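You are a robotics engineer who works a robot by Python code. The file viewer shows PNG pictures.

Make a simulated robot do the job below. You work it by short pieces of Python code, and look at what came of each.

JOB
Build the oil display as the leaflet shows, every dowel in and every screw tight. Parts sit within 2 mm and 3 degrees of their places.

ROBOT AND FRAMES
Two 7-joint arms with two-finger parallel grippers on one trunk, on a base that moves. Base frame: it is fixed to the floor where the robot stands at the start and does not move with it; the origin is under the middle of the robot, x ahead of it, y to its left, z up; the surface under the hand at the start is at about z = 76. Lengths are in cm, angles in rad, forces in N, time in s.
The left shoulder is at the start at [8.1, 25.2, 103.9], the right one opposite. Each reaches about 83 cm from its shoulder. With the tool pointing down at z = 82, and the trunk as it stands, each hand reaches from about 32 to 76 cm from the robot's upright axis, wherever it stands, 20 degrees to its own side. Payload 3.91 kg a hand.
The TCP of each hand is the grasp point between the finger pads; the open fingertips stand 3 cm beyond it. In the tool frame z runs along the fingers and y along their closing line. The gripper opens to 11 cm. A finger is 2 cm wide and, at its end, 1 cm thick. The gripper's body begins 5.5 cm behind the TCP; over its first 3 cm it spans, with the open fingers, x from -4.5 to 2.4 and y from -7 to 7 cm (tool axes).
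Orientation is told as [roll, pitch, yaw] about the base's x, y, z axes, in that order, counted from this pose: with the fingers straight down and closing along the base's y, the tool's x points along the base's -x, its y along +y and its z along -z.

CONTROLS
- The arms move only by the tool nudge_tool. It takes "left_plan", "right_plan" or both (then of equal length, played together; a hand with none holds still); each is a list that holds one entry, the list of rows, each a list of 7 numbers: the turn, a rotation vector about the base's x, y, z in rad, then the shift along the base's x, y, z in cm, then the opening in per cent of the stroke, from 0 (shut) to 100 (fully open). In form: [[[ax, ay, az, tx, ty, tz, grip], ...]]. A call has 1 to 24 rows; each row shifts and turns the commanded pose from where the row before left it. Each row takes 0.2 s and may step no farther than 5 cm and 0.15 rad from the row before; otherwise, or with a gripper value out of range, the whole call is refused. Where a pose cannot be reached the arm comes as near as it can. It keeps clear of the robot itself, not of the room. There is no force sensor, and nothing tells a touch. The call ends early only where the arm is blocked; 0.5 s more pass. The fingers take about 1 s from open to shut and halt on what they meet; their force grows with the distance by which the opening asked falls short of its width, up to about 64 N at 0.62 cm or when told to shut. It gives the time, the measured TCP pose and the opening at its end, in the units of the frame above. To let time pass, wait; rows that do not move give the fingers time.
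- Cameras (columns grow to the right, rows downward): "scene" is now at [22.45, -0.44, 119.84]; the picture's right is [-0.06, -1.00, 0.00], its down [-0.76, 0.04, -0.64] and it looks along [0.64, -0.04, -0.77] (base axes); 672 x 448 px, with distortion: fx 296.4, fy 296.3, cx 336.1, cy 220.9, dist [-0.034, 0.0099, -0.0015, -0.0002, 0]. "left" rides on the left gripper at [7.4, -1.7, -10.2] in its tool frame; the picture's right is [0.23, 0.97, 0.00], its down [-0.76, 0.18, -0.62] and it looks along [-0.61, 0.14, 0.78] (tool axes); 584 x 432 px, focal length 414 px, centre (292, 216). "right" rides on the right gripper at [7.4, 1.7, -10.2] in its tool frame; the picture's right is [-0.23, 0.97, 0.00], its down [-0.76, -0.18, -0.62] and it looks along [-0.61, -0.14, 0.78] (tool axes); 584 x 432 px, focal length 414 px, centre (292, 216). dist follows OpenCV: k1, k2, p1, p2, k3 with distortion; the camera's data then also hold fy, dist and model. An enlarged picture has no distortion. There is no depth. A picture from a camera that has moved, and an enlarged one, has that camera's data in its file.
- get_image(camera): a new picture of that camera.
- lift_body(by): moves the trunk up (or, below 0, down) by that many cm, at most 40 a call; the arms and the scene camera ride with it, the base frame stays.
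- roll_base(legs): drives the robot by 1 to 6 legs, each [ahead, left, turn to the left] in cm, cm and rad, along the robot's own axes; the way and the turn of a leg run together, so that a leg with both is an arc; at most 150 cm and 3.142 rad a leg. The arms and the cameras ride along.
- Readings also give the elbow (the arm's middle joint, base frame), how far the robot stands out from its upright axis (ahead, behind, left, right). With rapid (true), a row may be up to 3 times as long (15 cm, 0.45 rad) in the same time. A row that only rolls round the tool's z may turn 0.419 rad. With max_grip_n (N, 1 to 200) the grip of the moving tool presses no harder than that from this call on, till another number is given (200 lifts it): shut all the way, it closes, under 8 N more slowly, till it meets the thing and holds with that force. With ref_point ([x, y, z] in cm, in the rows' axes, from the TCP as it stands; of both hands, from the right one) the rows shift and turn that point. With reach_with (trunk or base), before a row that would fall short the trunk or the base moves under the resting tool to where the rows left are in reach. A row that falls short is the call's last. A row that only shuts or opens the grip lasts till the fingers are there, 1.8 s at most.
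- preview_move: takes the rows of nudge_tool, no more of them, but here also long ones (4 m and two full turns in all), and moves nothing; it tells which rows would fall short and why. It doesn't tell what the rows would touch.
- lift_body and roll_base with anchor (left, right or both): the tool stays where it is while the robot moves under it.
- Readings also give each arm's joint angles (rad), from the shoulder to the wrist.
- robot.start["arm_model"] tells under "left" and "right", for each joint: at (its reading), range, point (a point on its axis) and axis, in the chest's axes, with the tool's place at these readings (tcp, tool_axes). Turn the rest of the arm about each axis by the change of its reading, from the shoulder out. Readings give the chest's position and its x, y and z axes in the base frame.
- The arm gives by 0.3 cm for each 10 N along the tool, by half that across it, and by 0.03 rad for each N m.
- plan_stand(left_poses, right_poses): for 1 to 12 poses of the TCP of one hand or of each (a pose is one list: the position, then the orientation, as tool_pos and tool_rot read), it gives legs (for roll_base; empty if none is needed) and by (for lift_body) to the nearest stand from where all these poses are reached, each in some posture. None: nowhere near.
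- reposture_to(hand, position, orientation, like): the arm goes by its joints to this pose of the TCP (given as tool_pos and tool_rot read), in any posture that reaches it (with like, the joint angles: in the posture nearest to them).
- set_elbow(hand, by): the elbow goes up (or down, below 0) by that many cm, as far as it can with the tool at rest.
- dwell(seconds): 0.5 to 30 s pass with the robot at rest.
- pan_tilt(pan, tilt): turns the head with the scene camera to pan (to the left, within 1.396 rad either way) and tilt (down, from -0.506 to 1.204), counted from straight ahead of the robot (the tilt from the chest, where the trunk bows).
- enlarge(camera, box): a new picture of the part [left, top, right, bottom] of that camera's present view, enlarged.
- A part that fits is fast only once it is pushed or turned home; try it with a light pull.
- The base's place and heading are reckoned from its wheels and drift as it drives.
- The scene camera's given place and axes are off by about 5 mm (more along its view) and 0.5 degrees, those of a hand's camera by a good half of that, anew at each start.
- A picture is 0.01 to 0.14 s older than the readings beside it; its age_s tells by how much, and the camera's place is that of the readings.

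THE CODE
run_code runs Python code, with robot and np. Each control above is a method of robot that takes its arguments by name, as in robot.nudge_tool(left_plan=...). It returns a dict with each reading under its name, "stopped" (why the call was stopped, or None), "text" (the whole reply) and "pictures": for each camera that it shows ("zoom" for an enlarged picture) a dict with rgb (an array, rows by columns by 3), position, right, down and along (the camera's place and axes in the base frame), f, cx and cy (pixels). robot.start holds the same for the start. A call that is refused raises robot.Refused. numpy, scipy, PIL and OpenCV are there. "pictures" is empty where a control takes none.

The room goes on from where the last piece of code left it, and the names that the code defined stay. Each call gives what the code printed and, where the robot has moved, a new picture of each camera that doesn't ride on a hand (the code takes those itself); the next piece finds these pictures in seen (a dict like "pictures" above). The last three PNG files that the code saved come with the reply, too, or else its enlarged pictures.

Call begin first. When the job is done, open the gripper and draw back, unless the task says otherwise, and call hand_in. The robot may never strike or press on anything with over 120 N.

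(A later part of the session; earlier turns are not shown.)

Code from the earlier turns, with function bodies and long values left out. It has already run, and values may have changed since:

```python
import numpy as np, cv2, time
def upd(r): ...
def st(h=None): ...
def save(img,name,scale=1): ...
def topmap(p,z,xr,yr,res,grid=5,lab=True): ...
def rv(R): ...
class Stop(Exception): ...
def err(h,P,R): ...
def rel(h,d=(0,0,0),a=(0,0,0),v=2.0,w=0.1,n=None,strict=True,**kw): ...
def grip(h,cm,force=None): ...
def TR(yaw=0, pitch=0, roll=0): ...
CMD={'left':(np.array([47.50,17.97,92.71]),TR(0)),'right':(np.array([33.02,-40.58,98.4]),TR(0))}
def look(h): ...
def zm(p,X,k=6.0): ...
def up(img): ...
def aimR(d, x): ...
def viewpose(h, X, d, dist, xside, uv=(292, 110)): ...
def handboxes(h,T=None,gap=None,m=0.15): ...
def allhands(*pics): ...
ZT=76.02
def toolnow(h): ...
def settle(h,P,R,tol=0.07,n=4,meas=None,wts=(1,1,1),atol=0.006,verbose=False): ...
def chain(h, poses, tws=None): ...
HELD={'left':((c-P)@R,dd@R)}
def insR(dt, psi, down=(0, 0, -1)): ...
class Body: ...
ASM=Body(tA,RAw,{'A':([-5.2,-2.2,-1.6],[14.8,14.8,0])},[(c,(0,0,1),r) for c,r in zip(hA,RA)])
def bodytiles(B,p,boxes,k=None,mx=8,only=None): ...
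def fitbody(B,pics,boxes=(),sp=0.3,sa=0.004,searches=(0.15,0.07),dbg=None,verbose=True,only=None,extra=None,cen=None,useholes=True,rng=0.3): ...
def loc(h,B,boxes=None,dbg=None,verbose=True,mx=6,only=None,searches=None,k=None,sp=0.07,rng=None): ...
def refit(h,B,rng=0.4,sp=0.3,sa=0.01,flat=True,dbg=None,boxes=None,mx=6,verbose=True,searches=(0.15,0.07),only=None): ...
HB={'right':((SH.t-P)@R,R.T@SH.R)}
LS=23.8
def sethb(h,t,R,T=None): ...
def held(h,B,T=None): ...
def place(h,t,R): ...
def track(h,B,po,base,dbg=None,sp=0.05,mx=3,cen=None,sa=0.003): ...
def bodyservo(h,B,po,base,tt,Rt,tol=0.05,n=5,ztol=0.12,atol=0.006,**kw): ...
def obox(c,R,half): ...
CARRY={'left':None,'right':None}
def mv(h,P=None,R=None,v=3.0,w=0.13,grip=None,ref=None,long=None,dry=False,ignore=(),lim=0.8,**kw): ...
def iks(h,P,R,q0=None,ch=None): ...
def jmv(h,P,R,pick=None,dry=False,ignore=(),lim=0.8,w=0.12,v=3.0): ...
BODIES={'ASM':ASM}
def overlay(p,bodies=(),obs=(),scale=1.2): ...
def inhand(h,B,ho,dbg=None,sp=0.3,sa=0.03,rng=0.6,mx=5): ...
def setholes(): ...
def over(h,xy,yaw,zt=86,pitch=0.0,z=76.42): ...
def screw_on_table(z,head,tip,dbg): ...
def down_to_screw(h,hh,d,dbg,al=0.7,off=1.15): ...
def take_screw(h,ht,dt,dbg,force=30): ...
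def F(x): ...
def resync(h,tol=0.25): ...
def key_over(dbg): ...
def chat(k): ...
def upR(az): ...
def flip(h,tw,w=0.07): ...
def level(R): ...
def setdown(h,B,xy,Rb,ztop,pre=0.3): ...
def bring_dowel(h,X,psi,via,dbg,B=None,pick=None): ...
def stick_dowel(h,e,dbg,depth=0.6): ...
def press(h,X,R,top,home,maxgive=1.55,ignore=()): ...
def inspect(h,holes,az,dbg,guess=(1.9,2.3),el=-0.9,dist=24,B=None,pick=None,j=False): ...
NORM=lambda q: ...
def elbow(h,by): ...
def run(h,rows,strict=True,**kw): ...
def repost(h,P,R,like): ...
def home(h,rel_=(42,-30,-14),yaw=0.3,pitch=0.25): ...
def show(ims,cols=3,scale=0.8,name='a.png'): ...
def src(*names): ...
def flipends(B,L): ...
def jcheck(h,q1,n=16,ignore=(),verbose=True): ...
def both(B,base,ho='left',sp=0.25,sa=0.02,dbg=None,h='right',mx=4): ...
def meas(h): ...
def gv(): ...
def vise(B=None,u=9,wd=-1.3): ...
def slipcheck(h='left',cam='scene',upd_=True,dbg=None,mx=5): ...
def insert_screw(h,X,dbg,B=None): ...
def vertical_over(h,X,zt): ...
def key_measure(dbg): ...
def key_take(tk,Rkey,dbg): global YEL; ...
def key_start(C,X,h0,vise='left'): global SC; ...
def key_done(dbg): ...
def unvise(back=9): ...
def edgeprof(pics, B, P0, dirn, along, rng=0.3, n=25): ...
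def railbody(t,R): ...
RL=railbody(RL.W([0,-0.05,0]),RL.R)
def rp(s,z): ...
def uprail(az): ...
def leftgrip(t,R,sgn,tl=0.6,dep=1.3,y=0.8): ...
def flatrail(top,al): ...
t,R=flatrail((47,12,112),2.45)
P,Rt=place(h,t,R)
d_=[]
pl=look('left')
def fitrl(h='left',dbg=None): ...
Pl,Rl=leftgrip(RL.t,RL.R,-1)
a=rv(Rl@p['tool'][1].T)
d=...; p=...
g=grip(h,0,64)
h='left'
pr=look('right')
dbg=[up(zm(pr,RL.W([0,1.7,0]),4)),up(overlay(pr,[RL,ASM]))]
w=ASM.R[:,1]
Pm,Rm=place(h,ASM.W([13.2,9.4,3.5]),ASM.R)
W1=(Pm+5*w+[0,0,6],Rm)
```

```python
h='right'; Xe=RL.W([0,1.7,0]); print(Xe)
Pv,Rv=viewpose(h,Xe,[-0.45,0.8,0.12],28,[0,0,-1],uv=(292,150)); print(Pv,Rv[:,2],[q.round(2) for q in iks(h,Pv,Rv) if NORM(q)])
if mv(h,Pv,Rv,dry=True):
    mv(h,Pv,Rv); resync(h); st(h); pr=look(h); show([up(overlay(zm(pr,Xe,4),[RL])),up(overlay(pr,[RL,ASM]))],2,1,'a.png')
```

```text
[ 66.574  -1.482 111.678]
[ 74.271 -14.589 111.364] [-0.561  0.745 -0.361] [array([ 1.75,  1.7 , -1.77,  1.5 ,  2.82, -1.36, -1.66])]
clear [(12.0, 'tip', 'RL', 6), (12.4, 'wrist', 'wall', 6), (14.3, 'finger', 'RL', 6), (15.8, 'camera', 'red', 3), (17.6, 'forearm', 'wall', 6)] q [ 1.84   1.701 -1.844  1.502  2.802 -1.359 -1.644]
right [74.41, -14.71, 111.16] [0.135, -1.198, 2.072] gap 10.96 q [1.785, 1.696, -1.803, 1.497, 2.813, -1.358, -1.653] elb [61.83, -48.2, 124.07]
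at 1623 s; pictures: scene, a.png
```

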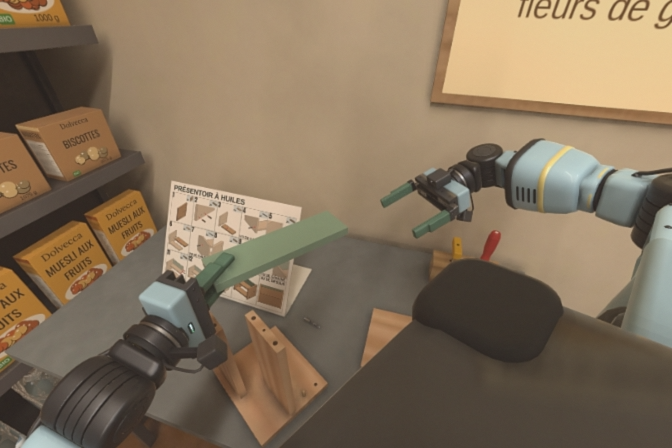

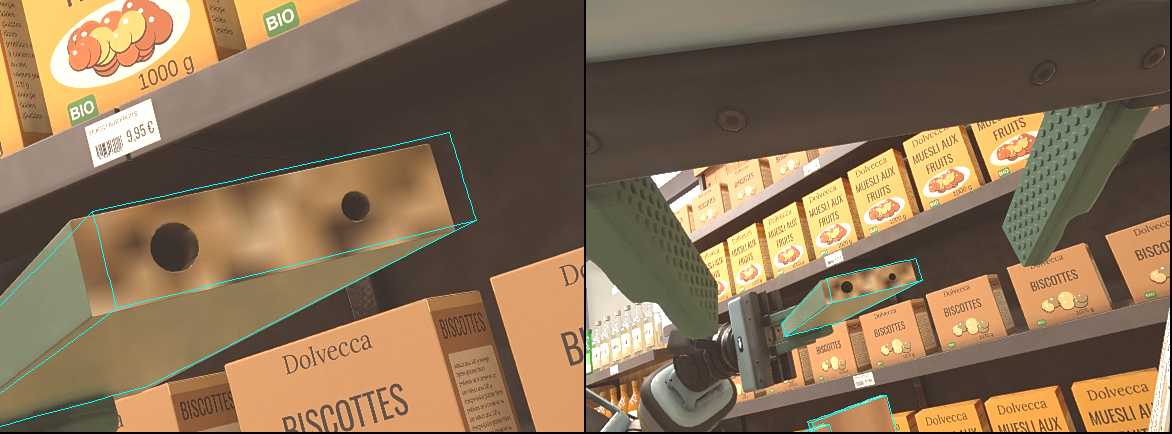

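```python
mv('right',[74,-20,104],TR(2.0,0.3)); resync('right')
h='left'; mv(h,*W1,w=0.08,lim=1.5); resync(h); st(h); held(h,RL)
X=ASM.W([13.2,11,2.5]); w=ASM.R[:,1]; v=ASM.R[:,0]
Pv,Rv=viewpose('right',X,-0.8*w-0.6*v+[0,0,-0.42],27,[0,0,-1],uv=(292,110)); print(Pv,[q.round(2) for q in iks('right',Pv,Rv) if NORM(q)])
mv('right',Pv+[3,-3,6],Rv); mv('right',Pv,Rv); resync('right'); st('right')
mv(h,Pm+[0,0,2],Rm,v=2,lim=0.6); resync(h); held(h,RL)
po=refit('right',ASM,boxes=RL.boxes(-0.4)); ASM.R=level(ASM.R); print(ASM.t)
show([up(overlay(po,[RL,ASM])),overlay(look('left'),[RL,ASM])],2,1,'a.png')
```

```text
left [53.7, -2.3, 109.54] [0.008, -0.601, -0.564] gap 1.57 q [1.799, -0.229, -1.614, 1.401, 1.573, -0.923, 0.087] elb [17.89, 18.92, 126.41]
[ 55.166 -11.236  88.253] [array([ 1.3 ,  1.57, -1.98,  2.14,  2.01, -0.26, -1.1 ])]
  resync right [ 0.099 -0.201 -0.221] [-0.004 -0.005  0.001]
right [55.2, -11.44, 88.03] [0.094, -0.755, 1.94] gap 10.96 q [1.56, 1.569, -2.241, 2.131, 2.014, -0.253, -1.11] elb [63.54, -45.59, 122.46]
fitbody segs 26 holes 1 med 0.0044 inl 1.00 x [-0.     0.002  0.003 -0.078  0.057  0.031] sd [0.004 0.009 0.005]
[47.925 16.961 77.62 ]
at 1636 s; pictures: scene, a.png
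```

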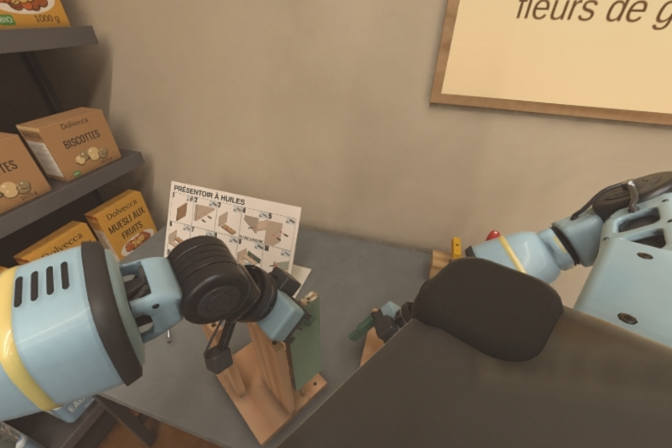

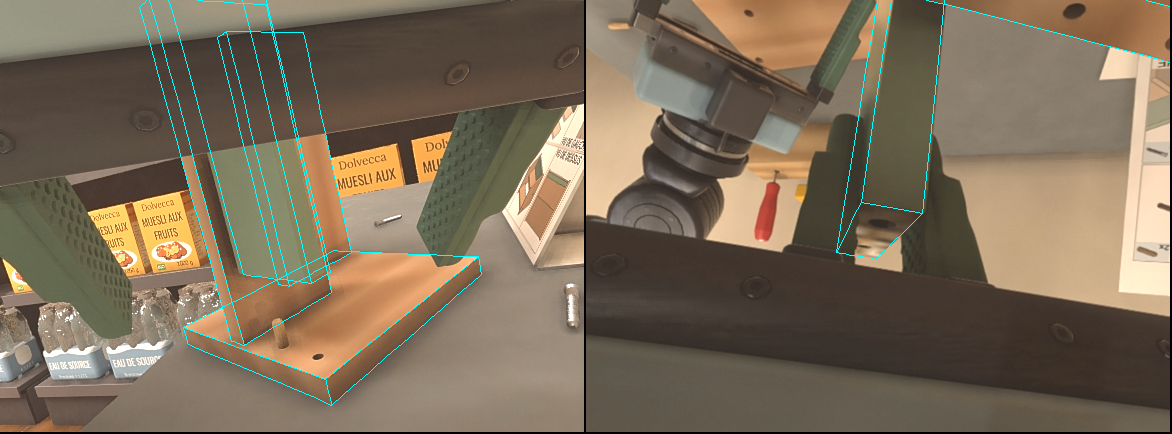

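```python
h='left'
rel(h,(0,0,-2.0),v=1)
def both(B,base,ho,h,sp=0.25,sa=0.02,dbg=None,mx=4,scene=True,cen=(0,0,0)):
    T=toolnow(h); held(h,B,T); arm=[obox(T[0]-T[1][:,2]*17,T[1],[6,6,8])]
    po=loc(ho,base,boxes=B.boxes(-0.2),verbose=False); q1=fitbody.q
    bb=handboxes(h,T)+base.boxes()+handboxes(ho,po['tool'])+arm; pics=bodytiles(B,po,bb,mx=mx); ps=None; q2=0
    if scene:
        ps=loc('scene',base,boxes=B.boxes(-0.3)+arm,verbose=False,mx=3); q2=fitbody.q; pics+=bodytiles(B,ps,bb,mx=mx)
    B.t,B.R=fitbody(B,pics,bb,sp=sp,sa=sa,dbg=dbg,verbose=True,rng=0.3,cen=B.W(cen)); sethb(h,B.t,B.R,T); print('  base fits %.2f %.2f'%(q1,q2),'at',base.L(B.t),rv(base.R.T@B.R))
    return po,ps
po,ps=both(RL,ASM,'right',h,scene=False)
e,a=bodyservo(h,RL,po,ASM,ASM.W([13.2,9.4,2.25]),ASM.R,n=5,cen=[0,0,0],sp=0.08,sa=0.005)
po,ps=both(RL,ASM,'right',h,sp=0.1,sa=0.005,scene=False); ps=loc('scene',ASM,boxes=RL.boxes(-0.3),mx=3)
show([up(overlay(zm(po,ASM.W([13.2,10.5,2]),3),[RL,ASM])),overlay(zm(ps,ASM.W([13.2,10.5,2]),6),[RL,ASM])],2,1,'b.png')
```

```text
fitbody segs 8 holes 0 med 0.0018 inl 1.00 x [ 0.002  0.004  0.004 -0.36   0.292  0.085] sd [0.021 0.048 0.019]
  base fits 1.00 0.00 at [12.955  8.934  3.449] [-0.002  0.003  0.001]
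  err [ 0.257  0.482 -1.191] [ 0.002 -0.003 -0.002] q 1.00
  err [-0.032  0.029  0.017] [-0.003 -0.001 -0.002] q 1.00
fitbody segs 8 holes 0 med 0.0020 inl 1.00 x [ 0.001 -0.    -0.001 -0.051 -0.003 -0.073] sd [0.017 0.039 0.018]
  base fits 1.00 0.00 at [13.192  9.366  2.354] [-0.002  0.004  0.001]
fitbody segs 29 holes 0 med 0.0154 inl 0.78 x [ 0.013  0.001 -0.006 -0.153 -0.262 -0.24 ] sd [0.045 0.039 0.067]
at 1638 s; pictures: scene, b.png
```

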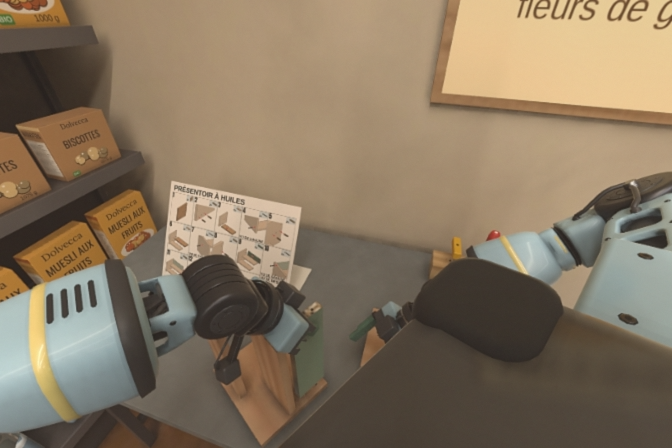

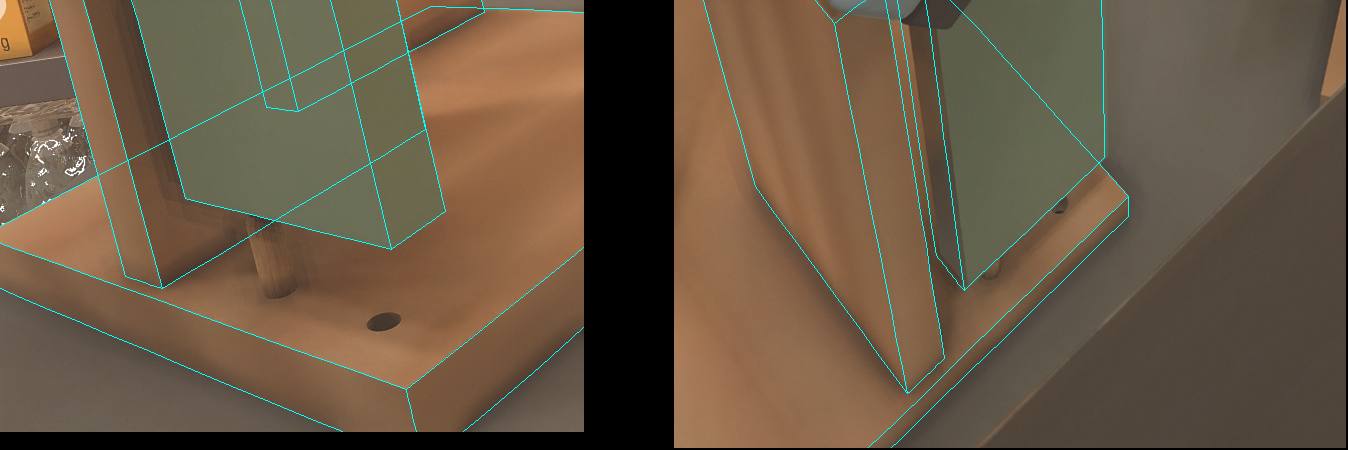

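```python
h='left'; T0=toolnow(h); off=T0[0]-CMD[h][0]; aoff=rv(T0[1]@CMD[h][1].T)
def pushstep(s,corr=True):
    T=toolnow(h); lat=(T0[0]-T[0])*[1,1,0]*(0.6 if corr else 0); a=rv(T0[1]@T[1].T)*(0.6 if corr else 0)
    if np.linalg.norm(a)<0.004: a=a*0
    rel(h,lat+[0,0,-s],a,v=0.15); T=track(h,RL,po,ASM,sp=0.12,sa=0.008,cen=[0,0,0]); g=T[0]-CMD[h][0]-off
    L=ASM.L(RL.t); print(L,rv(ASM.R.T@RL.R),'give',g,'hand dz %.2f'%(T[0][2]-T0[0][2]),'q %.2f'%fitbody.q); return L,g
for k,s in enumerate([0.5,0.3,0.3,0.3,0.3,0.3,0.3,0.3]):
    L,g=pushstep(s,corr=k>1)
    if g[2]>1.1 or (L[2]>1.75 and g[2]>0.3): break
show([up(overlay(zm(po,ASM.W([13.2,10.5,2]),3),[RL,ASM]))],2,1,'b.png')
```

```text
[13.122  9.369  1.718] [-0.002  0.004  0.002] give [ 0.023  0.06  -0.194] hand dz -0.69 q 1.00
[13.11   9.292  1.579] [-0.009  0.007  0.002] give [ 0.079 -0.003  0.014] hand dz -0.79 q 1.00
[13.088  9.293  1.445] [-0.005  0.005  0.001] give [0.023 0.075 0.162] hand dz -0.94 q 1.00
[13.073  9.316  1.304] [-0.004  0.005  0.002] give [0.027 0.014 0.308] hand dz -1.09 q 1.00
[13.077  9.335  1.202] [-0.004  0.005  0.001] give [0.054 0.03  0.587] hand dz -1.11 q 1.00
[13.066  9.329  1.013] [-0.005  0.005  0.002] give [0.033 0.131 0.67 ] hand dz -1.33 q 1.00
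[13.065  9.355  0.854] [-0.006  0.006  0.002] give [0.043 0.111 0.75 ] hand dz -1.55 q 1.00
[13.051  9.356  0.73 ] [-0.005  0.005  0.002] give [-0.036  0.137  0.97 ] hand dz -1.63 q 1.00
at 1644 s; pictures: scene, b.png
```

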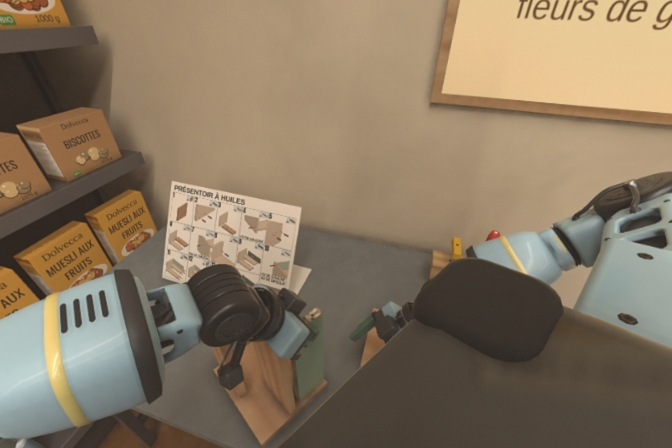

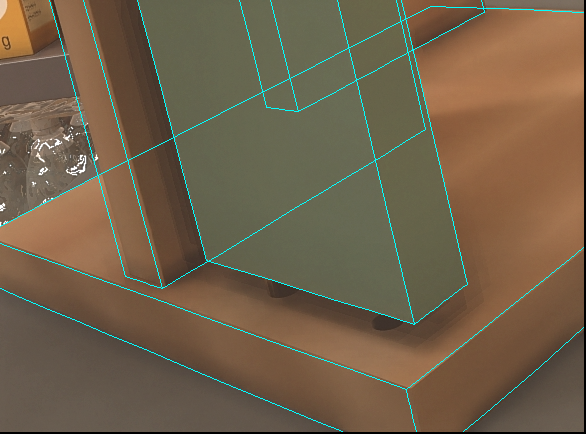

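```python
zprev=None
for k in range(9):
    L,g=pushstep(0.3); z=toolnow(h)[0][2]
    if g[2]>1.95: break
po,ps=both(RL,ASM,'right',h,sp=0.15,sa=0.005,scene=False)
show([up(overlay(zm(po,ASM.W([13.2,10.5,2]),3),[RL,ASM])),up(zm(po,ASM.W([13.6,11.5,0]),5))],2,1,'b.png')
```

```text
[13.061  9.369  0.568] [-0.004  0.005  0.002] give [-0.005  0.173  1.173] hand dz -1.73 q 1.00
[13.049  9.386  0.41 ] [-0.006  0.007  0.002] give [-0.043  0.083  1.248] hand dz -1.95 q 1.00
[13.03   9.398  0.303] [-0.008  0.005  0.002] give [0.002 0.083 1.438] hand dz -2.06 q 1.00
[13.043  9.411  0.178] [-0.008  0.005  0.001] give [0.016 0.05  1.648] hand dz -2.15 q 1.00
[13.25   9.252  0.089] [-0.005  0.001  0.006] give [-0.064  0.003  1.81 ] hand dz -2.29 q 0.97
[13.027  9.416  0.043] [-0.002  0.003  0.002] give [-0.121  0.013  2.087] hand dz -2.31 q 1.00
fitbody segs 7 holes 0 med 0.0018 inl 1.00 x [-0.003 -0.    -0.     0.045  0.05  -0.076] sd [0.018 0.042 0.023]
  base fits 0.96 0.00 at [13.127  9.297 -0.033] [-0.     0.004  0.001]
at 1649 s; pictures: scene, b.png
```

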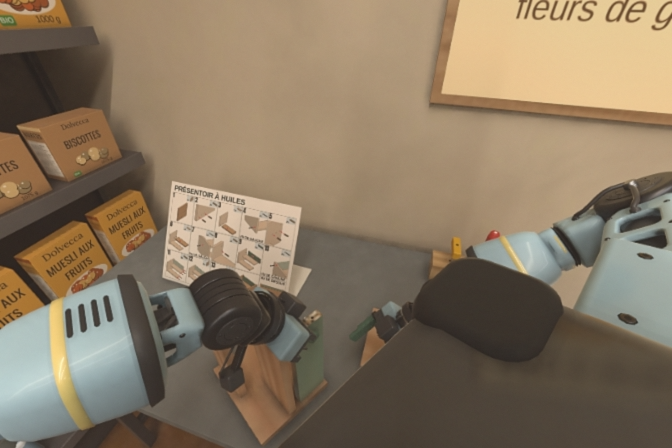

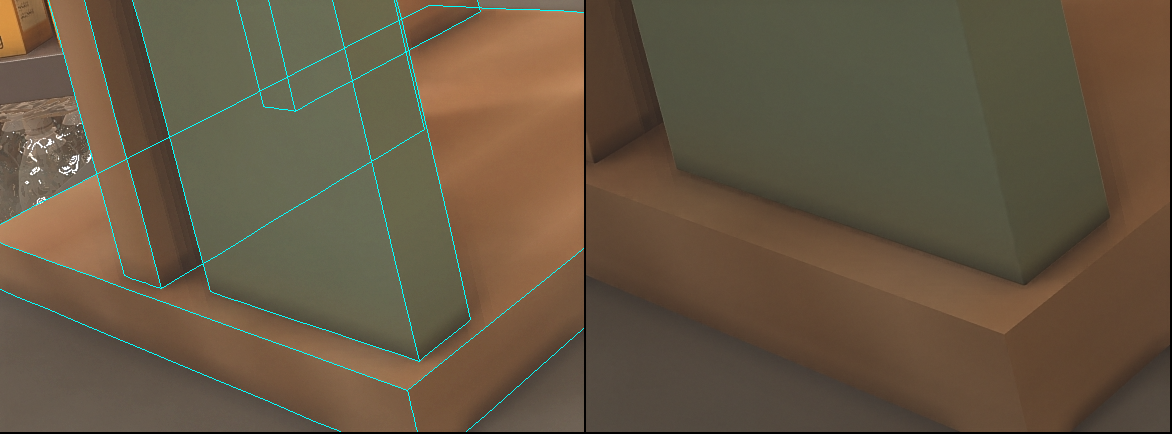

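```python
h='left'; g=toolnow(h)[0]-CMD[h][0]-off
rel(h,(0,0,0.9),v=0.3); rel(h,(0,0,g[2]-0.9-0.15),v=0.3); print(toolnow(h)[0]-CMD[h][0]-off)
grip(h,4.5); CARRY[h]=None; rel(h,(0,0,6),v=1.5); resync(h)
ASM.parts['R']=(np.array([12.4,7.8,0]),np.array([14.0,14.4,LS])); BODIES.pop('RL'); ASM.extra=[]; setholes(); print([(c,n,r) for c,n,r in ASM.holes])
grip(h,11); mv(h,CMD[h][0]+[-6,8,3]); p=refit(h,ASM); ASM.R=level(ASM.R)
def partfit(p,k,cen):
    B=Body(ASM.t,ASM.R,{k:ASM.parts[k]},[x for x in ASM.holes if x[1][2]>0 and x[0][2]>20 and (x[0][:2]>ASM.parts[k][0][:2]).all() and (x[0][:2]<ASM.parts[k][1][:2]).all()])
    bb=allhands(p)+[(ASM.t,ASM.R,lo+0.03,hi-0.03) for kk,(lo,hi) in ASM.parts.items() if kk!=k]
    pics=bodytiles(B,p,bb,mx=4); t,R=fitbody(B,pics,bb,sp=0.1,sa=0.01,cen=ASM.W(cen),verbose=False,rng=0); print(k,'top shift',fitbody.x[3:]@ASM.R,'turn',fitbody.x[:3]@ASM.R,'q %.2f'%fitbody.q,fitbody.nh)
for k,c in (('S1',[0,0,LS]),('S2',[9.6,5.6,LS]),('R',[13.2,11,LS])): 
    try: partfit(p,k,c)
    except Exception as e: print(k,e)
show([up(overlay(p,[ASM])),up(overlay(look('right'),[ASM]))],2,1,'b.png')
```

```text
[-0.053  0.154  0.158]
[(array([13.2, 12.7, -1.6]), array([ 0.,  0., -1.]), 0.54), (array([-3.2,  0. , 23.8]), array([0., 0., 1.]), 0.4), (array([ 0. ,  0. , 23.8]), array([0., 0., 1.]), 0.25), (array([ 3.2,  0. , 23.8]), array([0., 0., 1.]), 0.4), (array([ 6.4,  5.6, 23.8]), array([0., 0., 1.]), 0.4), (array([ 9.6,  5.6, 23.8]), array([0., 0., 1.]), 0.25), (array([12.8,  5.6, 23.8]), array([0., 0., 1.]), 0.4), (array([13.2,  9.4, 23.8]), array([0., 0., 1.]), 0.4), (array([13.2, 12.7, 23.8]), array([0., 0., 1.]), 0.25)]
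fitbody segs 31 holes 10 med 0.0110 inl 0.93 x [-0.001 -0.006 -0.     0.189  0.005 -0.103] sd [0.015 0.007 0.005]
S1 top shift [-0.046  0.036 -0.035] turn [-0.002  0.002  0.004] q 1.00 1
S2 top shift [ 0.     0.006 -0.02 ] turn [-0.001 -0.002 -0.   ] q 0.94 6
R top shift [ 0.005  0.106 -0.04 ] turn [-0.004 -0.001  0.002] q 0.92 2
at 1656 s; pictures: scene, b.png
```

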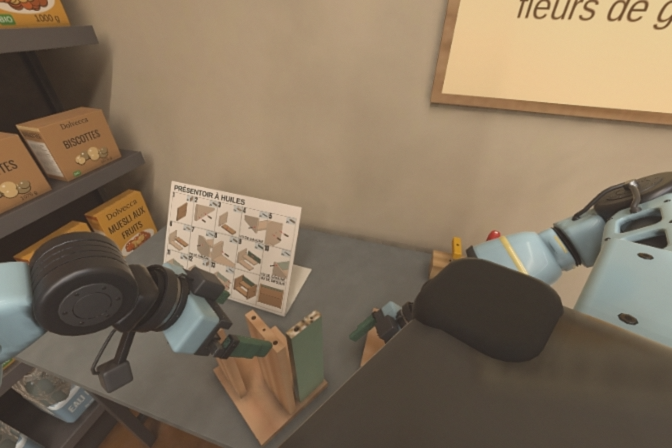

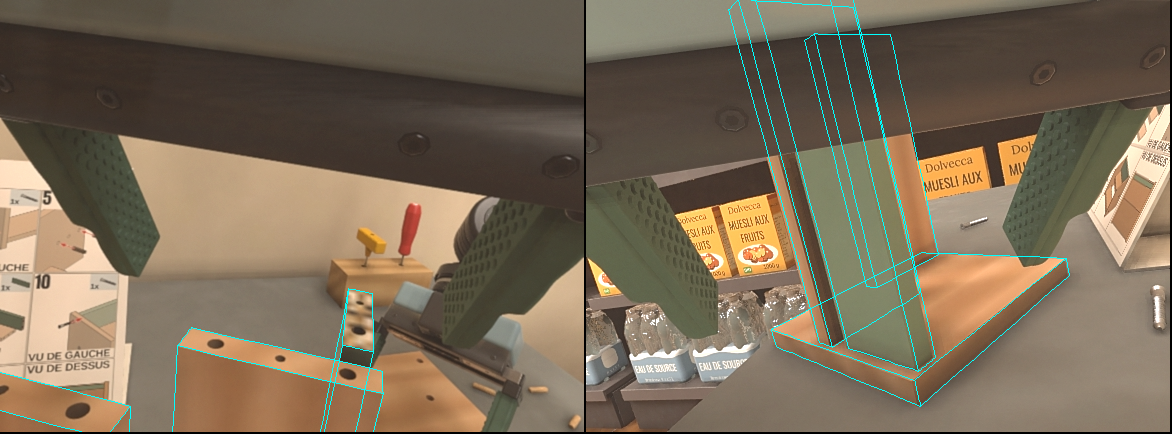

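```python
ASM.t[2]=ZT+1.6
mv('right',[64,-16,98],TR(1.7,0.2)); mv('right',[74,-26,100],TR(0.4,0.1)); resync('right'); st('right')
h='left'; w=ASM.R[:,1]
Pg=ASM.W([0,-1.3,9]); Rg=aimR(w,[0,0,1])
mv(h,Pg-12*w+[0,0,18],CMD[h][1])
jmv(h,Pg-9*w+[0,0,2],Rg,pick=lambda q:NORM(q) and q[6]>1 and q[0]<1.5); resync(h)
p=refit(h,ASM); ASM.R=level(ASM.R); ASM.t[2]=ZT+1.6
vise()
rel(h,(0,0,2.2),v=0.5); slipcheck(); upd(robot.dwell(seconds=4)); slipcheck()
show([overlay(look(h),[ASM]),overlay(zm(look('scene'),ASM.W([5,5,10]),2.5),[ASM])],2,1,'b.png')
```

```text
right [74.08, -25.94, 100.22] [-0.003, -0.103, 0.395] gap 10.96 q [1.616, 1.881, -1.67, 2.049, 1.428, -1.286, 0.794] elb [57.58, -53.2, 125.72]
jmv left [ 0.81  0.27 -0.97  1.    2.45 -1.01  1.23] -> [ 0.83  0.28 -1.    1.    2.5  -1.    1.2 ]
fitbody segs 12 holes 0 med 0.0041 inl 0.96 x [ 0.001 -0.002  0.002 -0.094 -0.013  0.089] sd [0.005 0.007 0.009]
  q 1.00 [0.136 0.072 0.016]
  q 1.00 [ 0.157  0.052 -0.006]
(array([-0.124,  0.1  , -0.127]), array([-0.001, -0.002, -0.003]))
gap 9.56
(array([-9.125,  0.   ,  1.158]), array([[-0.   ,  0.002,  1.   ],
       [ 1.   ,  0.003,  0.   ],
       [-0.003,  1.   , -0.002]]))
in-hand turn (tool axes) [-0.001 -0.009  0.035] shift [-0.    0.05  0.01] q 1.00 | scene: [ 0.003 -0.004  0.022] q 0.35 up [-0.009 -0.019  1.   ]
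in-hand turn (tool axes) [-0.001 -0.009  0.035] shift [-0.    0.05  0.01] q 1.00 | scene: [ 0.004 -0.006  0.003] q 0.33 up [ 0.    -0.002  1.   ]
at 1680 s; pictures: scene, b.png
```

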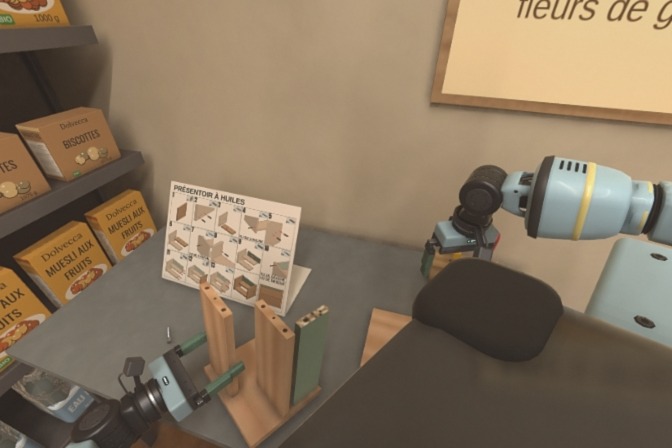

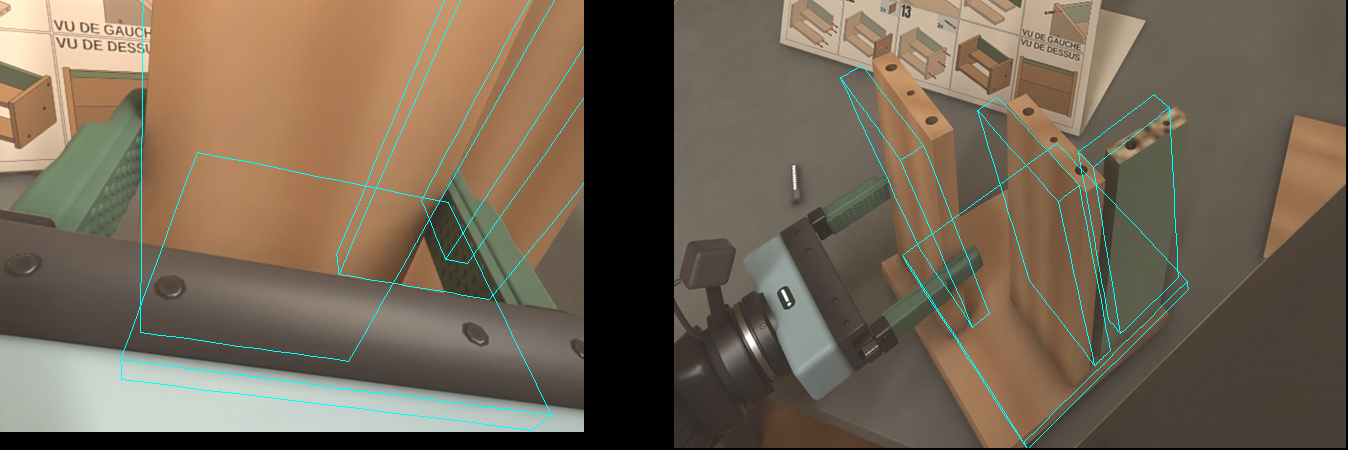

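```python
h='left'; off=toolnow(h)[0]-CMD[h][0]
rel(h,(0,0,-2.3),v=0.3); print(toolnow(h)[0]-CMD[h][0]-off)
held(h,ASM); ASM.R=level(ASM.R); ASM.t[2]=ZT+1.6
grip(h,9.9); p=unvise(); ASM.t[2]=ZT+1.6
ps=look('scene'); show([overlay(p,[ASM]),overlay(zm(ps,ASM.W([5,5,10]),2.5),[ASM])],2,1,'b.png')
```

```text
[-0.046 -0.073  0.216]
fitbody segs 11 holes 0 med 0.0048 inl 0.94 x [-0.001 -0.001 -0.004 -0.222  0.191  0.015] sd [0.005 0.007 0.009]
[48.064 16.966 77.62 ] -0.5608906540787032
at 1686 s; pictures: scene, b.png
```

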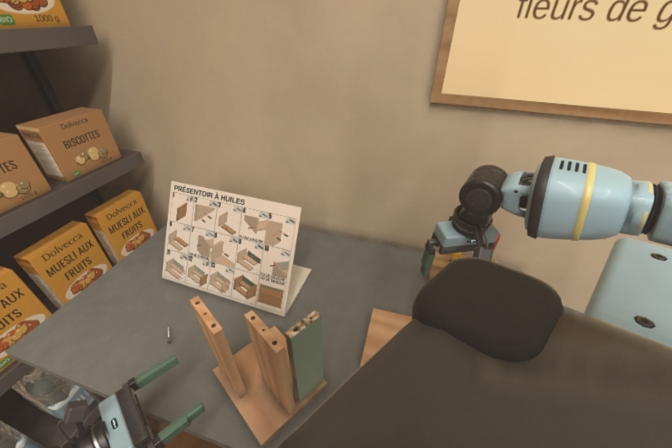

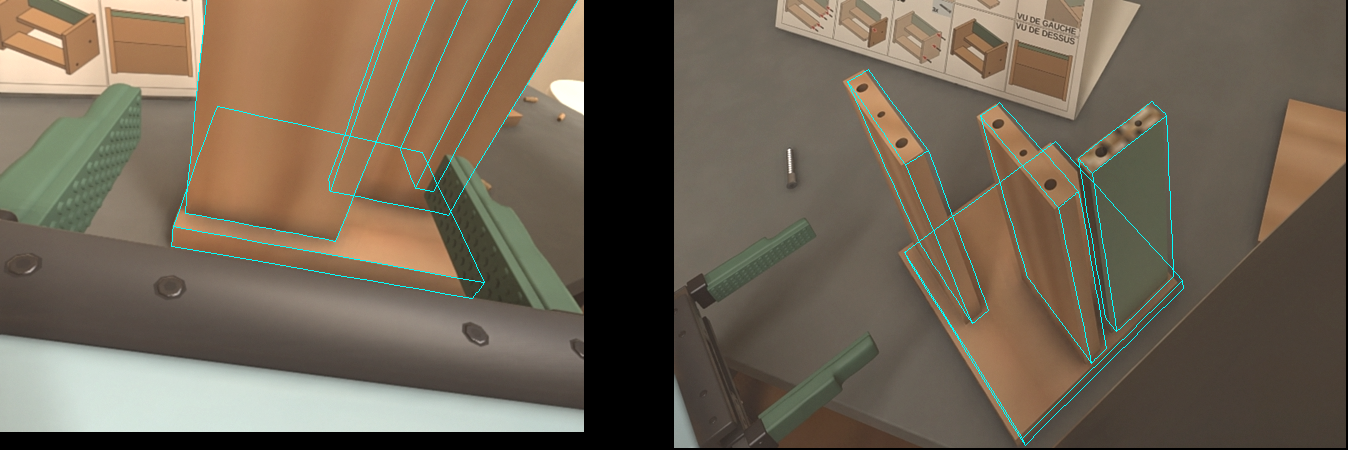

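```python
mv('left',CMD['left'][0]+[-8,12,6]); resync('left'); st('left')
h='right'; grip(h,5)
Pg=ASM.W([6.6,5.6,LS-1.2]); az=np.arctan2(ASM.R[1,0],ASM.R[0,0])
Rn=upR(1.12); tn=np.array([44.5,15,ZT+1.6]); Pn=tn+Rn@[6.6,5.6,LS-1.2]
for sg in (1,-1):
    Rg=aimR([0,0,-1],sg*ASM.R[:,0]); R2=aimR([0,0,-1],sg*Rn[:,0]); print(sg,[q.round(2) for q in iks(h,Pg,Rg) if NORM(q)],[q.round(2) for q in iks(h,Pn,R2) if NORM(q)])
for u in (9,):
    print([q.round(2) for q in iks('left',tn+Rn@[0.2,0,u],aimR(Rn[:,0],[0,0,1])) if NORM(q)])
```

```text
left [31.59, 34.42, 92.88] [2.188, 1.564, -1.51] gap 10.99 q [0.929, 0.382, -0.819, 0.813, 2.44, -1.318, 1.292] elb [-4.32, 22.92, 103.38]
1 [array([ 1.63,  0.73, -1.6 ,  1.95,  1.45, -1.5 ,  1.21])] [array([ 1.65,  0.54, -1.6 ,  1.53,  1.49, -1.49, -0.7 ])]
-1 [array([ 1.65,  0.73, -1.63,  1.95,  1.46, -1.48, -1.93])] [array([ 1.63,  0.54, -1.58,  1.53,  1.48, -1.5 ,  2.44])]
[array([ 0.67,  0.12, -0.9 ,  1.07,  2.28, -0.78,  1.23]), array([ 0.46, -0.26, -0.12,  1.07,  1.41, -1.23,  1.38])]
at 1689 s; pictures: scene
```

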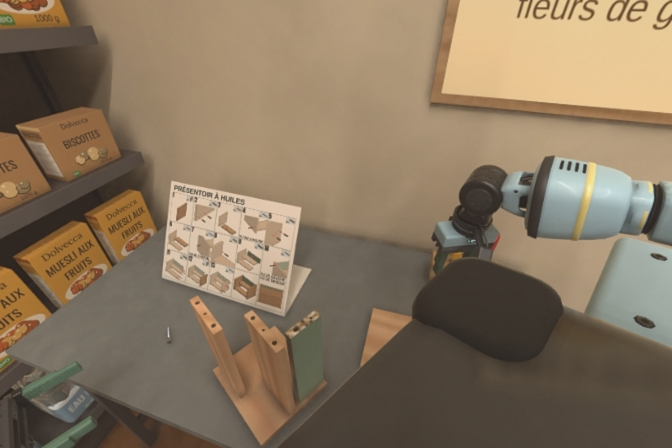

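```python
h='right'; Rg=aimR([0,0,-1],ASM.R[:,0])
mv(h,[64,-6,110],TR(1.0,0)); mv(h,Pg+[0,0,7],Rg); resync(h); st(h)
def meas(h): p=loc(h,ASM,verbose=False,mx=4); meas.p=p; print('  q %.2f'%fitbody.q,fitbody.x[3:]); return p['tool']
settle(h,Pg+[0,0,5],Rg,tol=0.12,atol=0.01,n=2,meas=meas); d=toolnow(h)[0]-(Pg+[0,0,5]); dbg=[up(overlay(meas.p,[ASM]))]
mv(h,CMD[h][0]+[0,0,-5],v=1.2,lim=0.5); settle(h,Pg+d,Rg,tol=0.1,atol=0.008,n=2)
T=toolnow(h); g=grip(h,0,64); print('gap',g)
if not 1.3<g<1.75: raise Stop('gap')
sethb(h,ASM.t+d,ASM.R,T); CARRY[h]='ASM'
rel(h,(0,0,1.8),v=0.5); t,R,T=slipcheck(h); sethb(h,t,R,T)
P,R=place(h,tn+[0,0,1.6],Rn); mv(h,P,R,v=1.5,w=0.07,lim=0.7,long=False); resync(h); t,R,T=slipcheck(h); sethb(h,t,R,T)
setdown(h,ASM,tn[:2],Rn,ZT+1.6,pre=0.15)
rel(h,(0,0,0.15)); grip(h,5); CARRY[h]=None; rel(h,(0,0,6),v=1.5); resync(h); ASM.R=level(ASM.R); ASM.t[2]=ZT+1.6; p=refit(h,ASM); ASM.R=level(ASM.R); ASM.t[2]=ZT+1.6
dbg.append(up(overlay(p,[ASM]))); show(dbg,2,0.9,'a.png'); print(ASM.t)
```

```text
resync right [0.095 0.201 0.249] [ 0.005 -0.006 -0.003]
right [49.46, 8.6, 107.4] [-0.002, -0.007, 1.007] gap 5.07 q [1.733, 0.73, -1.51, 1.96, 1.574, -1.623, 1.222] elb [65.55, -17.52, 124.79]
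  q 0.85 [-0.15   0.122 -0.06 ]
  q 0.87 [-0.155  0.075 -0.009]
  q 0.87 [-0.146  0.087 -0.023]
gap 1.59
in-hand turn (tool axes) [ 0.003  0.002 -0.005] shift [ 0.02  0.09 -0.07] q 0.82 | scene: [-0.008 -0.007  0.001] q 0.71 up [ 0.003 -0.008  1.   ]
  resync right [-0.197  0.019 -0.287] [-0.006 -0.005 -0.002]
in-hand turn (tool axes) [ 0.    -0.002  0.002] shift [-0.02 -0.01  0.01] q 0.85 | scene: [ 0.007 -0.012  0.006] q 0.92 up [ 0.003 -0.006  1.   ]
set down, give [-0.056  0.101  0.179] origin [44.448 15.236 77.68 ] tilt [-0.    -0.002]
fitbody segs 24 holes 2 med 0.0067 inl 0.84 x [ 0.001 -0.    -0.001  0.002  0.052 -0.092] sd [0.003 0.003 0.009]
[44.447 15.299 77.62 ]
at 1710 s; pictures: scene, a.png
```

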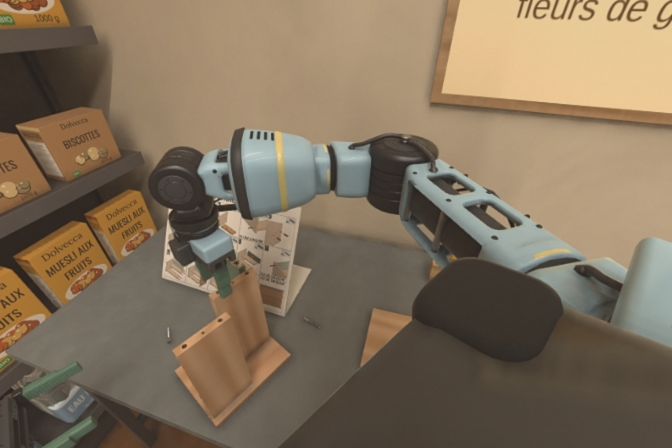

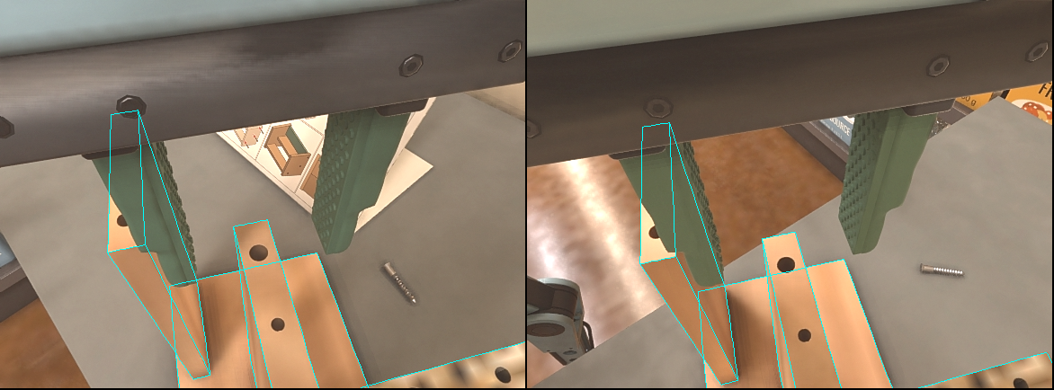

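```python
mv('right',[62,0,110],TR(1.4,0)); mv('right',[72,-24,102],TR(0.5,0)); resync('right')
h='left'
def facevise(u=8.5,vd=0.1):
    h='left'; v=ASM.R[:,0]; Pg=ASM.W([vd,0,u]); Rg=aimR(v,ASM.R[:,2]); grip(h,5)
    mv(h,Pg-11*v,Rg,v=2.5); resync(h)
    def meas(h): p=loc(h,ASM,verbose=False,mx=4); meas.p=p; print('  q %.2f'%fitbody.q,fitbody.x[3:]); return p['tool']
    settle(h,Pg-9*v,Rg,tol=0.12,atol=0.01,n=2,meas=meas); d=toolnow(h)[0]-(Pg-9*v); dbg.append(overlay(meas.p,[ASM]))
    rel(h,8*v,v=1.3); settle(h,Pg+d-v,Rg,tol=0.1,atol=0.008,n=1); rel(h,v,v=0.5); print(settle(h,Pg+d,Rg,tol=0.1,atol=0.008,n=2))
    T=toolnow(h); g=grip(h,0,64); print('gap',g)
    if not 1.3<g<1.75: raise Stop('gap')
    sethb(h,ASM.t+d,ASM.R,T); t,Q=HB[h]; t[1]=0; HB[h]=(t,Q); CARRY[h]='ASM'; print(HB[h])
dbg=[]; facevise()
rel(h,(0,0,2.2),v=0.5); slipcheck(); upd(robot.dwell(seconds=3)); slipcheck()
show(dbg+[overlay(look(h),[ASM]),overlay(zm(look('scene'),ASM.W([5,5,10]),2.5),[ASM])],3,0.8,'b.png')
```

```text
resync right [ 0.049 -0.258 -0.188] [ 0.004 -0.003  0.004]
  resync left [-0.175  0.163  0.138] [ 0.001  0.001 -0.   ]
  q 0.95 [ 0.12  -0.144  0.021]
  q 0.91 [ 0.148 -0.108  0.086]
  q 0.92 [ 0.111 -0.152  0.047]
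(array([-0.01 ,  0.082, -0.041]), array([-0.001,  0.   , -0.007]))
gap 1.56
(array([-8.541,  0.   , -0.146]), array([[-0.   , -0.001,  1.   ],
       [ 0.007, -1.   , -0.001],
       [ 1.   ,  0.007,  0.   ]]))
in-hand turn (tool axes) [ 0.008  0.003 -0.003] shift [-0.1   0.01 -0.01] q 0.91 | scene: [ 0.004 -0.011  0.004] q 0.88 up [ 0.01  -0.008  1.   ]
in-hand turn (tool axes) [ 0.008  0.003 -0.003] shift [-0.1   0.01 -0.01] q 0.95 | scene: [ 0.004 -0.011  0.003] q 0.89 up [ 0.011 -0.007  1.   ]
at 1728 s; pictures: scene, b.png
```

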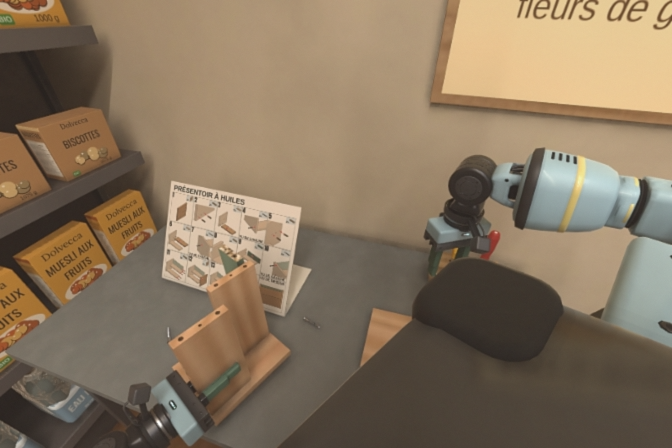

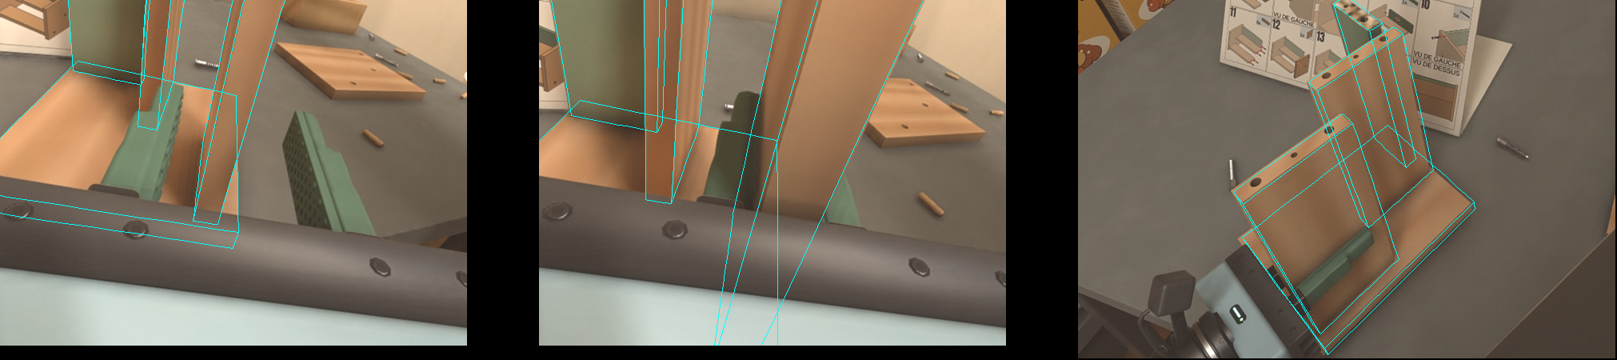

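```python
h='left'; t,R,T=slipcheck(cam=None); sethb(h,t,R,T)
P,R=CMD[h]; mv(h,np.r_[P[:2],95.5],R,v=2,lim=1.2); mv(h,[44,18,95.5],R,v=2,lim=1.5); resync(h); st(h)
flip(h,np.pi); t,R,T=slipcheck(); sethb(h,t,R,T)
def downR(azv): v=np.array([np.cos(azv),np.sin(azv),0]); return np.stack([v,np.cross([0,0,-1],v),[0,0,-1]],1)
Rb=downR(-0.3); P,R=place(h,[48.5,25,ZT+LS],Rb); print([q.round(2) for q in iks(h,P,R) if NORM(q)],chain(h,[(P+[0,0,3],R),(P,R)])[:150]); print(np.r_[48.5,25,0]+Rb@[13.2,12.7,0])
show([up(overlay(look(h),[ASM])),overlay(zm(look('scene'),ASM.W([5,5,10]),2),[ASM])],2,1,'b.png')
```

```text
in-hand turn (tool axes) [ 0.008  0.003 -0.003] shift [-0.1   0.01 -0.01] q 0.96
left [43.96, 17.98, 95.35] [-2.575, 1.565, 0.119] gap 1.56 q [0.82, 0.3, -1.042, 1.353, 2.368, -0.614, 1.443] elb [-3.15, 19.1, 99.82]
clear [(4.3, 'load', 'table', 43), (4.9, 'load', 'ownarm', 0), (7.6, 'load', 'leaflet', 0), (9.2, 'camera', 'table', 44), (11.7, 'body', 'table', 14)] q [ 0.609  0.114 -0.622  1.357  1.839 -0.877 -1.466]
left [44.1, 17.93, 95.41] [-1.751, -1.566, 1.303] gap 1.56 q [0.609, 0.105, -0.618, 1.353, 1.829, -0.876, -1.459] elb [-0.73, 12.53, 95.61]
in-hand turn (tool axes) [ 0.    -0.006  0.011] shift [0.01 0.01 0.05] q 0.94 | scene: [0.003 0.007 0.018] q 0.91 up [-0.004  0.014 -1.   ]
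[array([ 0.76, -0.05, -0.5 ,  0.88,  1.92, -0.89, -1.75])] every row is in reach
[57.357  8.966  0.   ]
at 1741 s; pictures: scene, b.png
```

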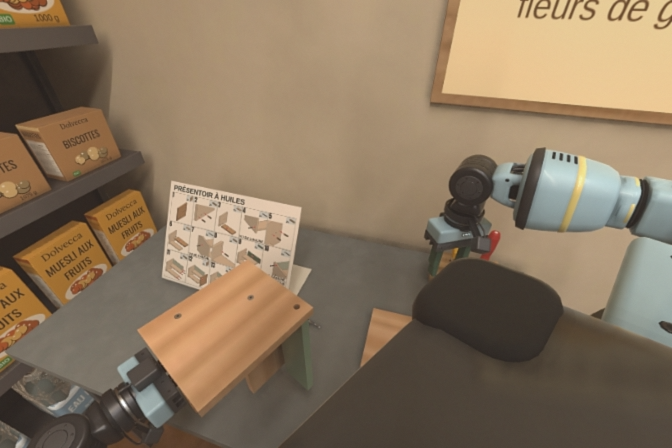

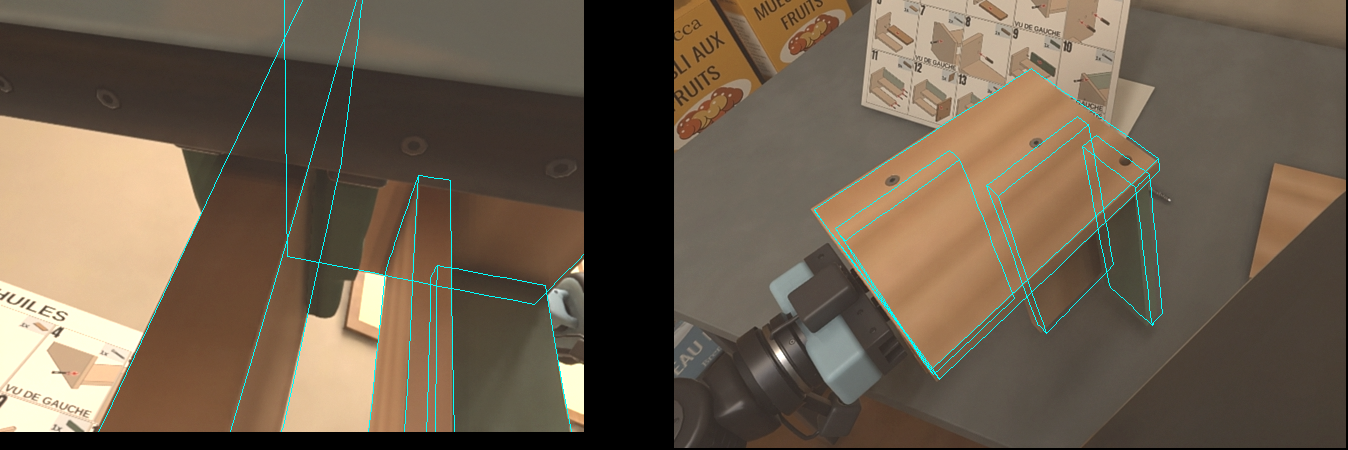

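```python
setdown('left',ASM,(48.5,25),Rb,ZT+LS,pre=0.2); t,R,T=slipcheck()
h='right'; grip(h,4)
P,R=over(h,(88,-48.5),-0.6,zt=92); print(P)
print(mv(h,P+[0,0,8],R,dry=True)); mv(h,P+[0,0,8],R); mv(h,P,R); resync(h); st(h)
p=look(h); save(topmap(p,76.4,(80,96),(-56,-42),0.025,grid=2),'a.png'); save(up(p),'b.png')
```

```text
set down, give [0.119 0.04  0.312] origin [48.573 24.948 99.91 ] tilt [ 0.004 -0.   ]
in-hand turn (tool axes) [ 0.     0.001 -0.   ] shift [-0.02  0.   -0.  ] q 0.90 | scene: [0.003 0.011 0.007] q 0.84 up [-0.004  0.01  -1.   ]
[ 85.44  -45.582  92.   ]
clear [(4.9, 'tip', 'red', 8), (5.7, 'finger', 'red', 8), (9.6, 'body', 'red', 8), (10.1, 'body', 'wall', 8), (11.0, 'wrist', 'wall', 8)] q [ 1.715  1.942 -1.741  1.349  1.628 -1.378  0.999]
True
  resync right [-0.047  0.277  0.248] [-0.002  0.002 -0.004]
right [85.45, -45.3, 92.31] [-0.001, -0.001, -0.604] gap 3.95 q [1.712, 1.857, -2.0, 1.269, 1.73, -1.133, 0.976] elb [58.01, -53.08, 123.72]
at 1750 s; pictures: scene, a.png, b.png
```

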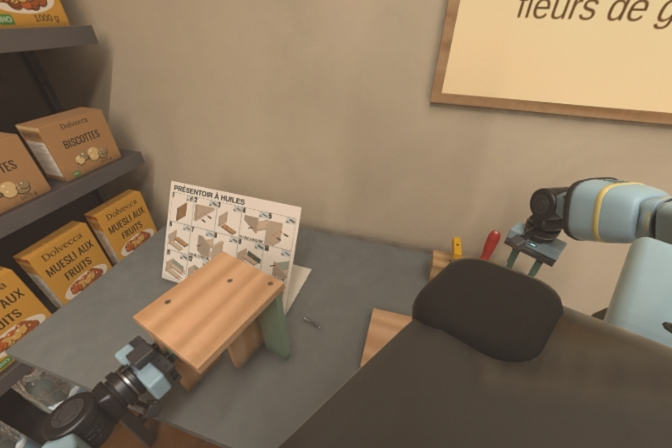

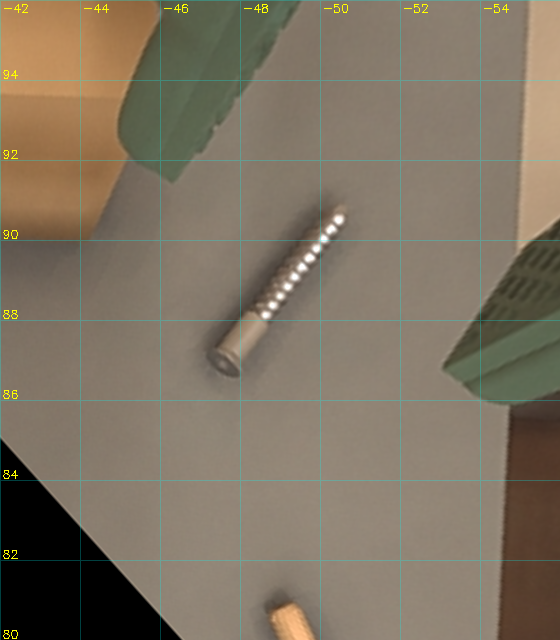

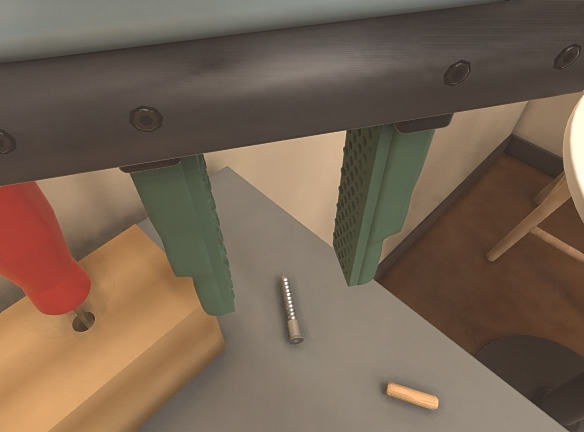

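```python
h='right'; dbg=[]
z=zm(p,np.array([88.9,-49.1,76.4]),4.5); hh,d=screw_on_table(z,[86.85,-47.55],[90.9,-50.6],dbg)
ht,dt=down_to_screw(h,hh,d,dbg); take_screw(h,ht,dt,dbg); rel(h,(-2,1,6)); resync(h); st(h)
held('left',ASM); X=ASM.W([13.2,12.7,-1.6]); ct,dt=HELD[h]; tip=ct+5*dt; print(X)
for psi in (0.6,1.0,1.4):
    Ri=insR(dt,psi); print(psi,[q.round(2) for q in iks(h,X+[0,0,1]-Ri@tip,Ri) if NORM(q)])
show(dbg,3,0.7,'a.png')
```

```text
screw head [ 86.87  -47.52   76.521] dir [ 0.794 -0.607 -0.033] q 0.86
at grasp, err [-0.023 -0.07   0.001]
gap 0.54 held (array([1.603, 0.044, 1.979]), array([-0.746, -0.011,  0.666])) expected [1.577 0.03  1.941] [-0.743  0.     0.669] q 0.95
right [84.98, -46.5, 87.48] [0.004, -0.695, -0.656] gap 0.56 q [1.23, 1.782, -1.969, 1.649, 0.651, -0.867, 2.206] elb [59.76, -50.62, 125.92]
[ 57.247   8.886 101.612]
0.6 [array([ 1.63,  0.83, -1.63,  2.34,  0.62, -1.79, -1.32])]
1.0 [array([ 1.52,  1.07, -1.5 ,  2.42,  0.57, -1.4 , -1.73])]
1.4 [array([ 1.45,  1.27, -1.42,  2.36,  0.78, -0.93, -2.24]), array([-0.5 ,  2.32,  0.27,  2.36,  0.26, -0.52, -1.27])]
at 1761 s; pictures: scene, a.png
```

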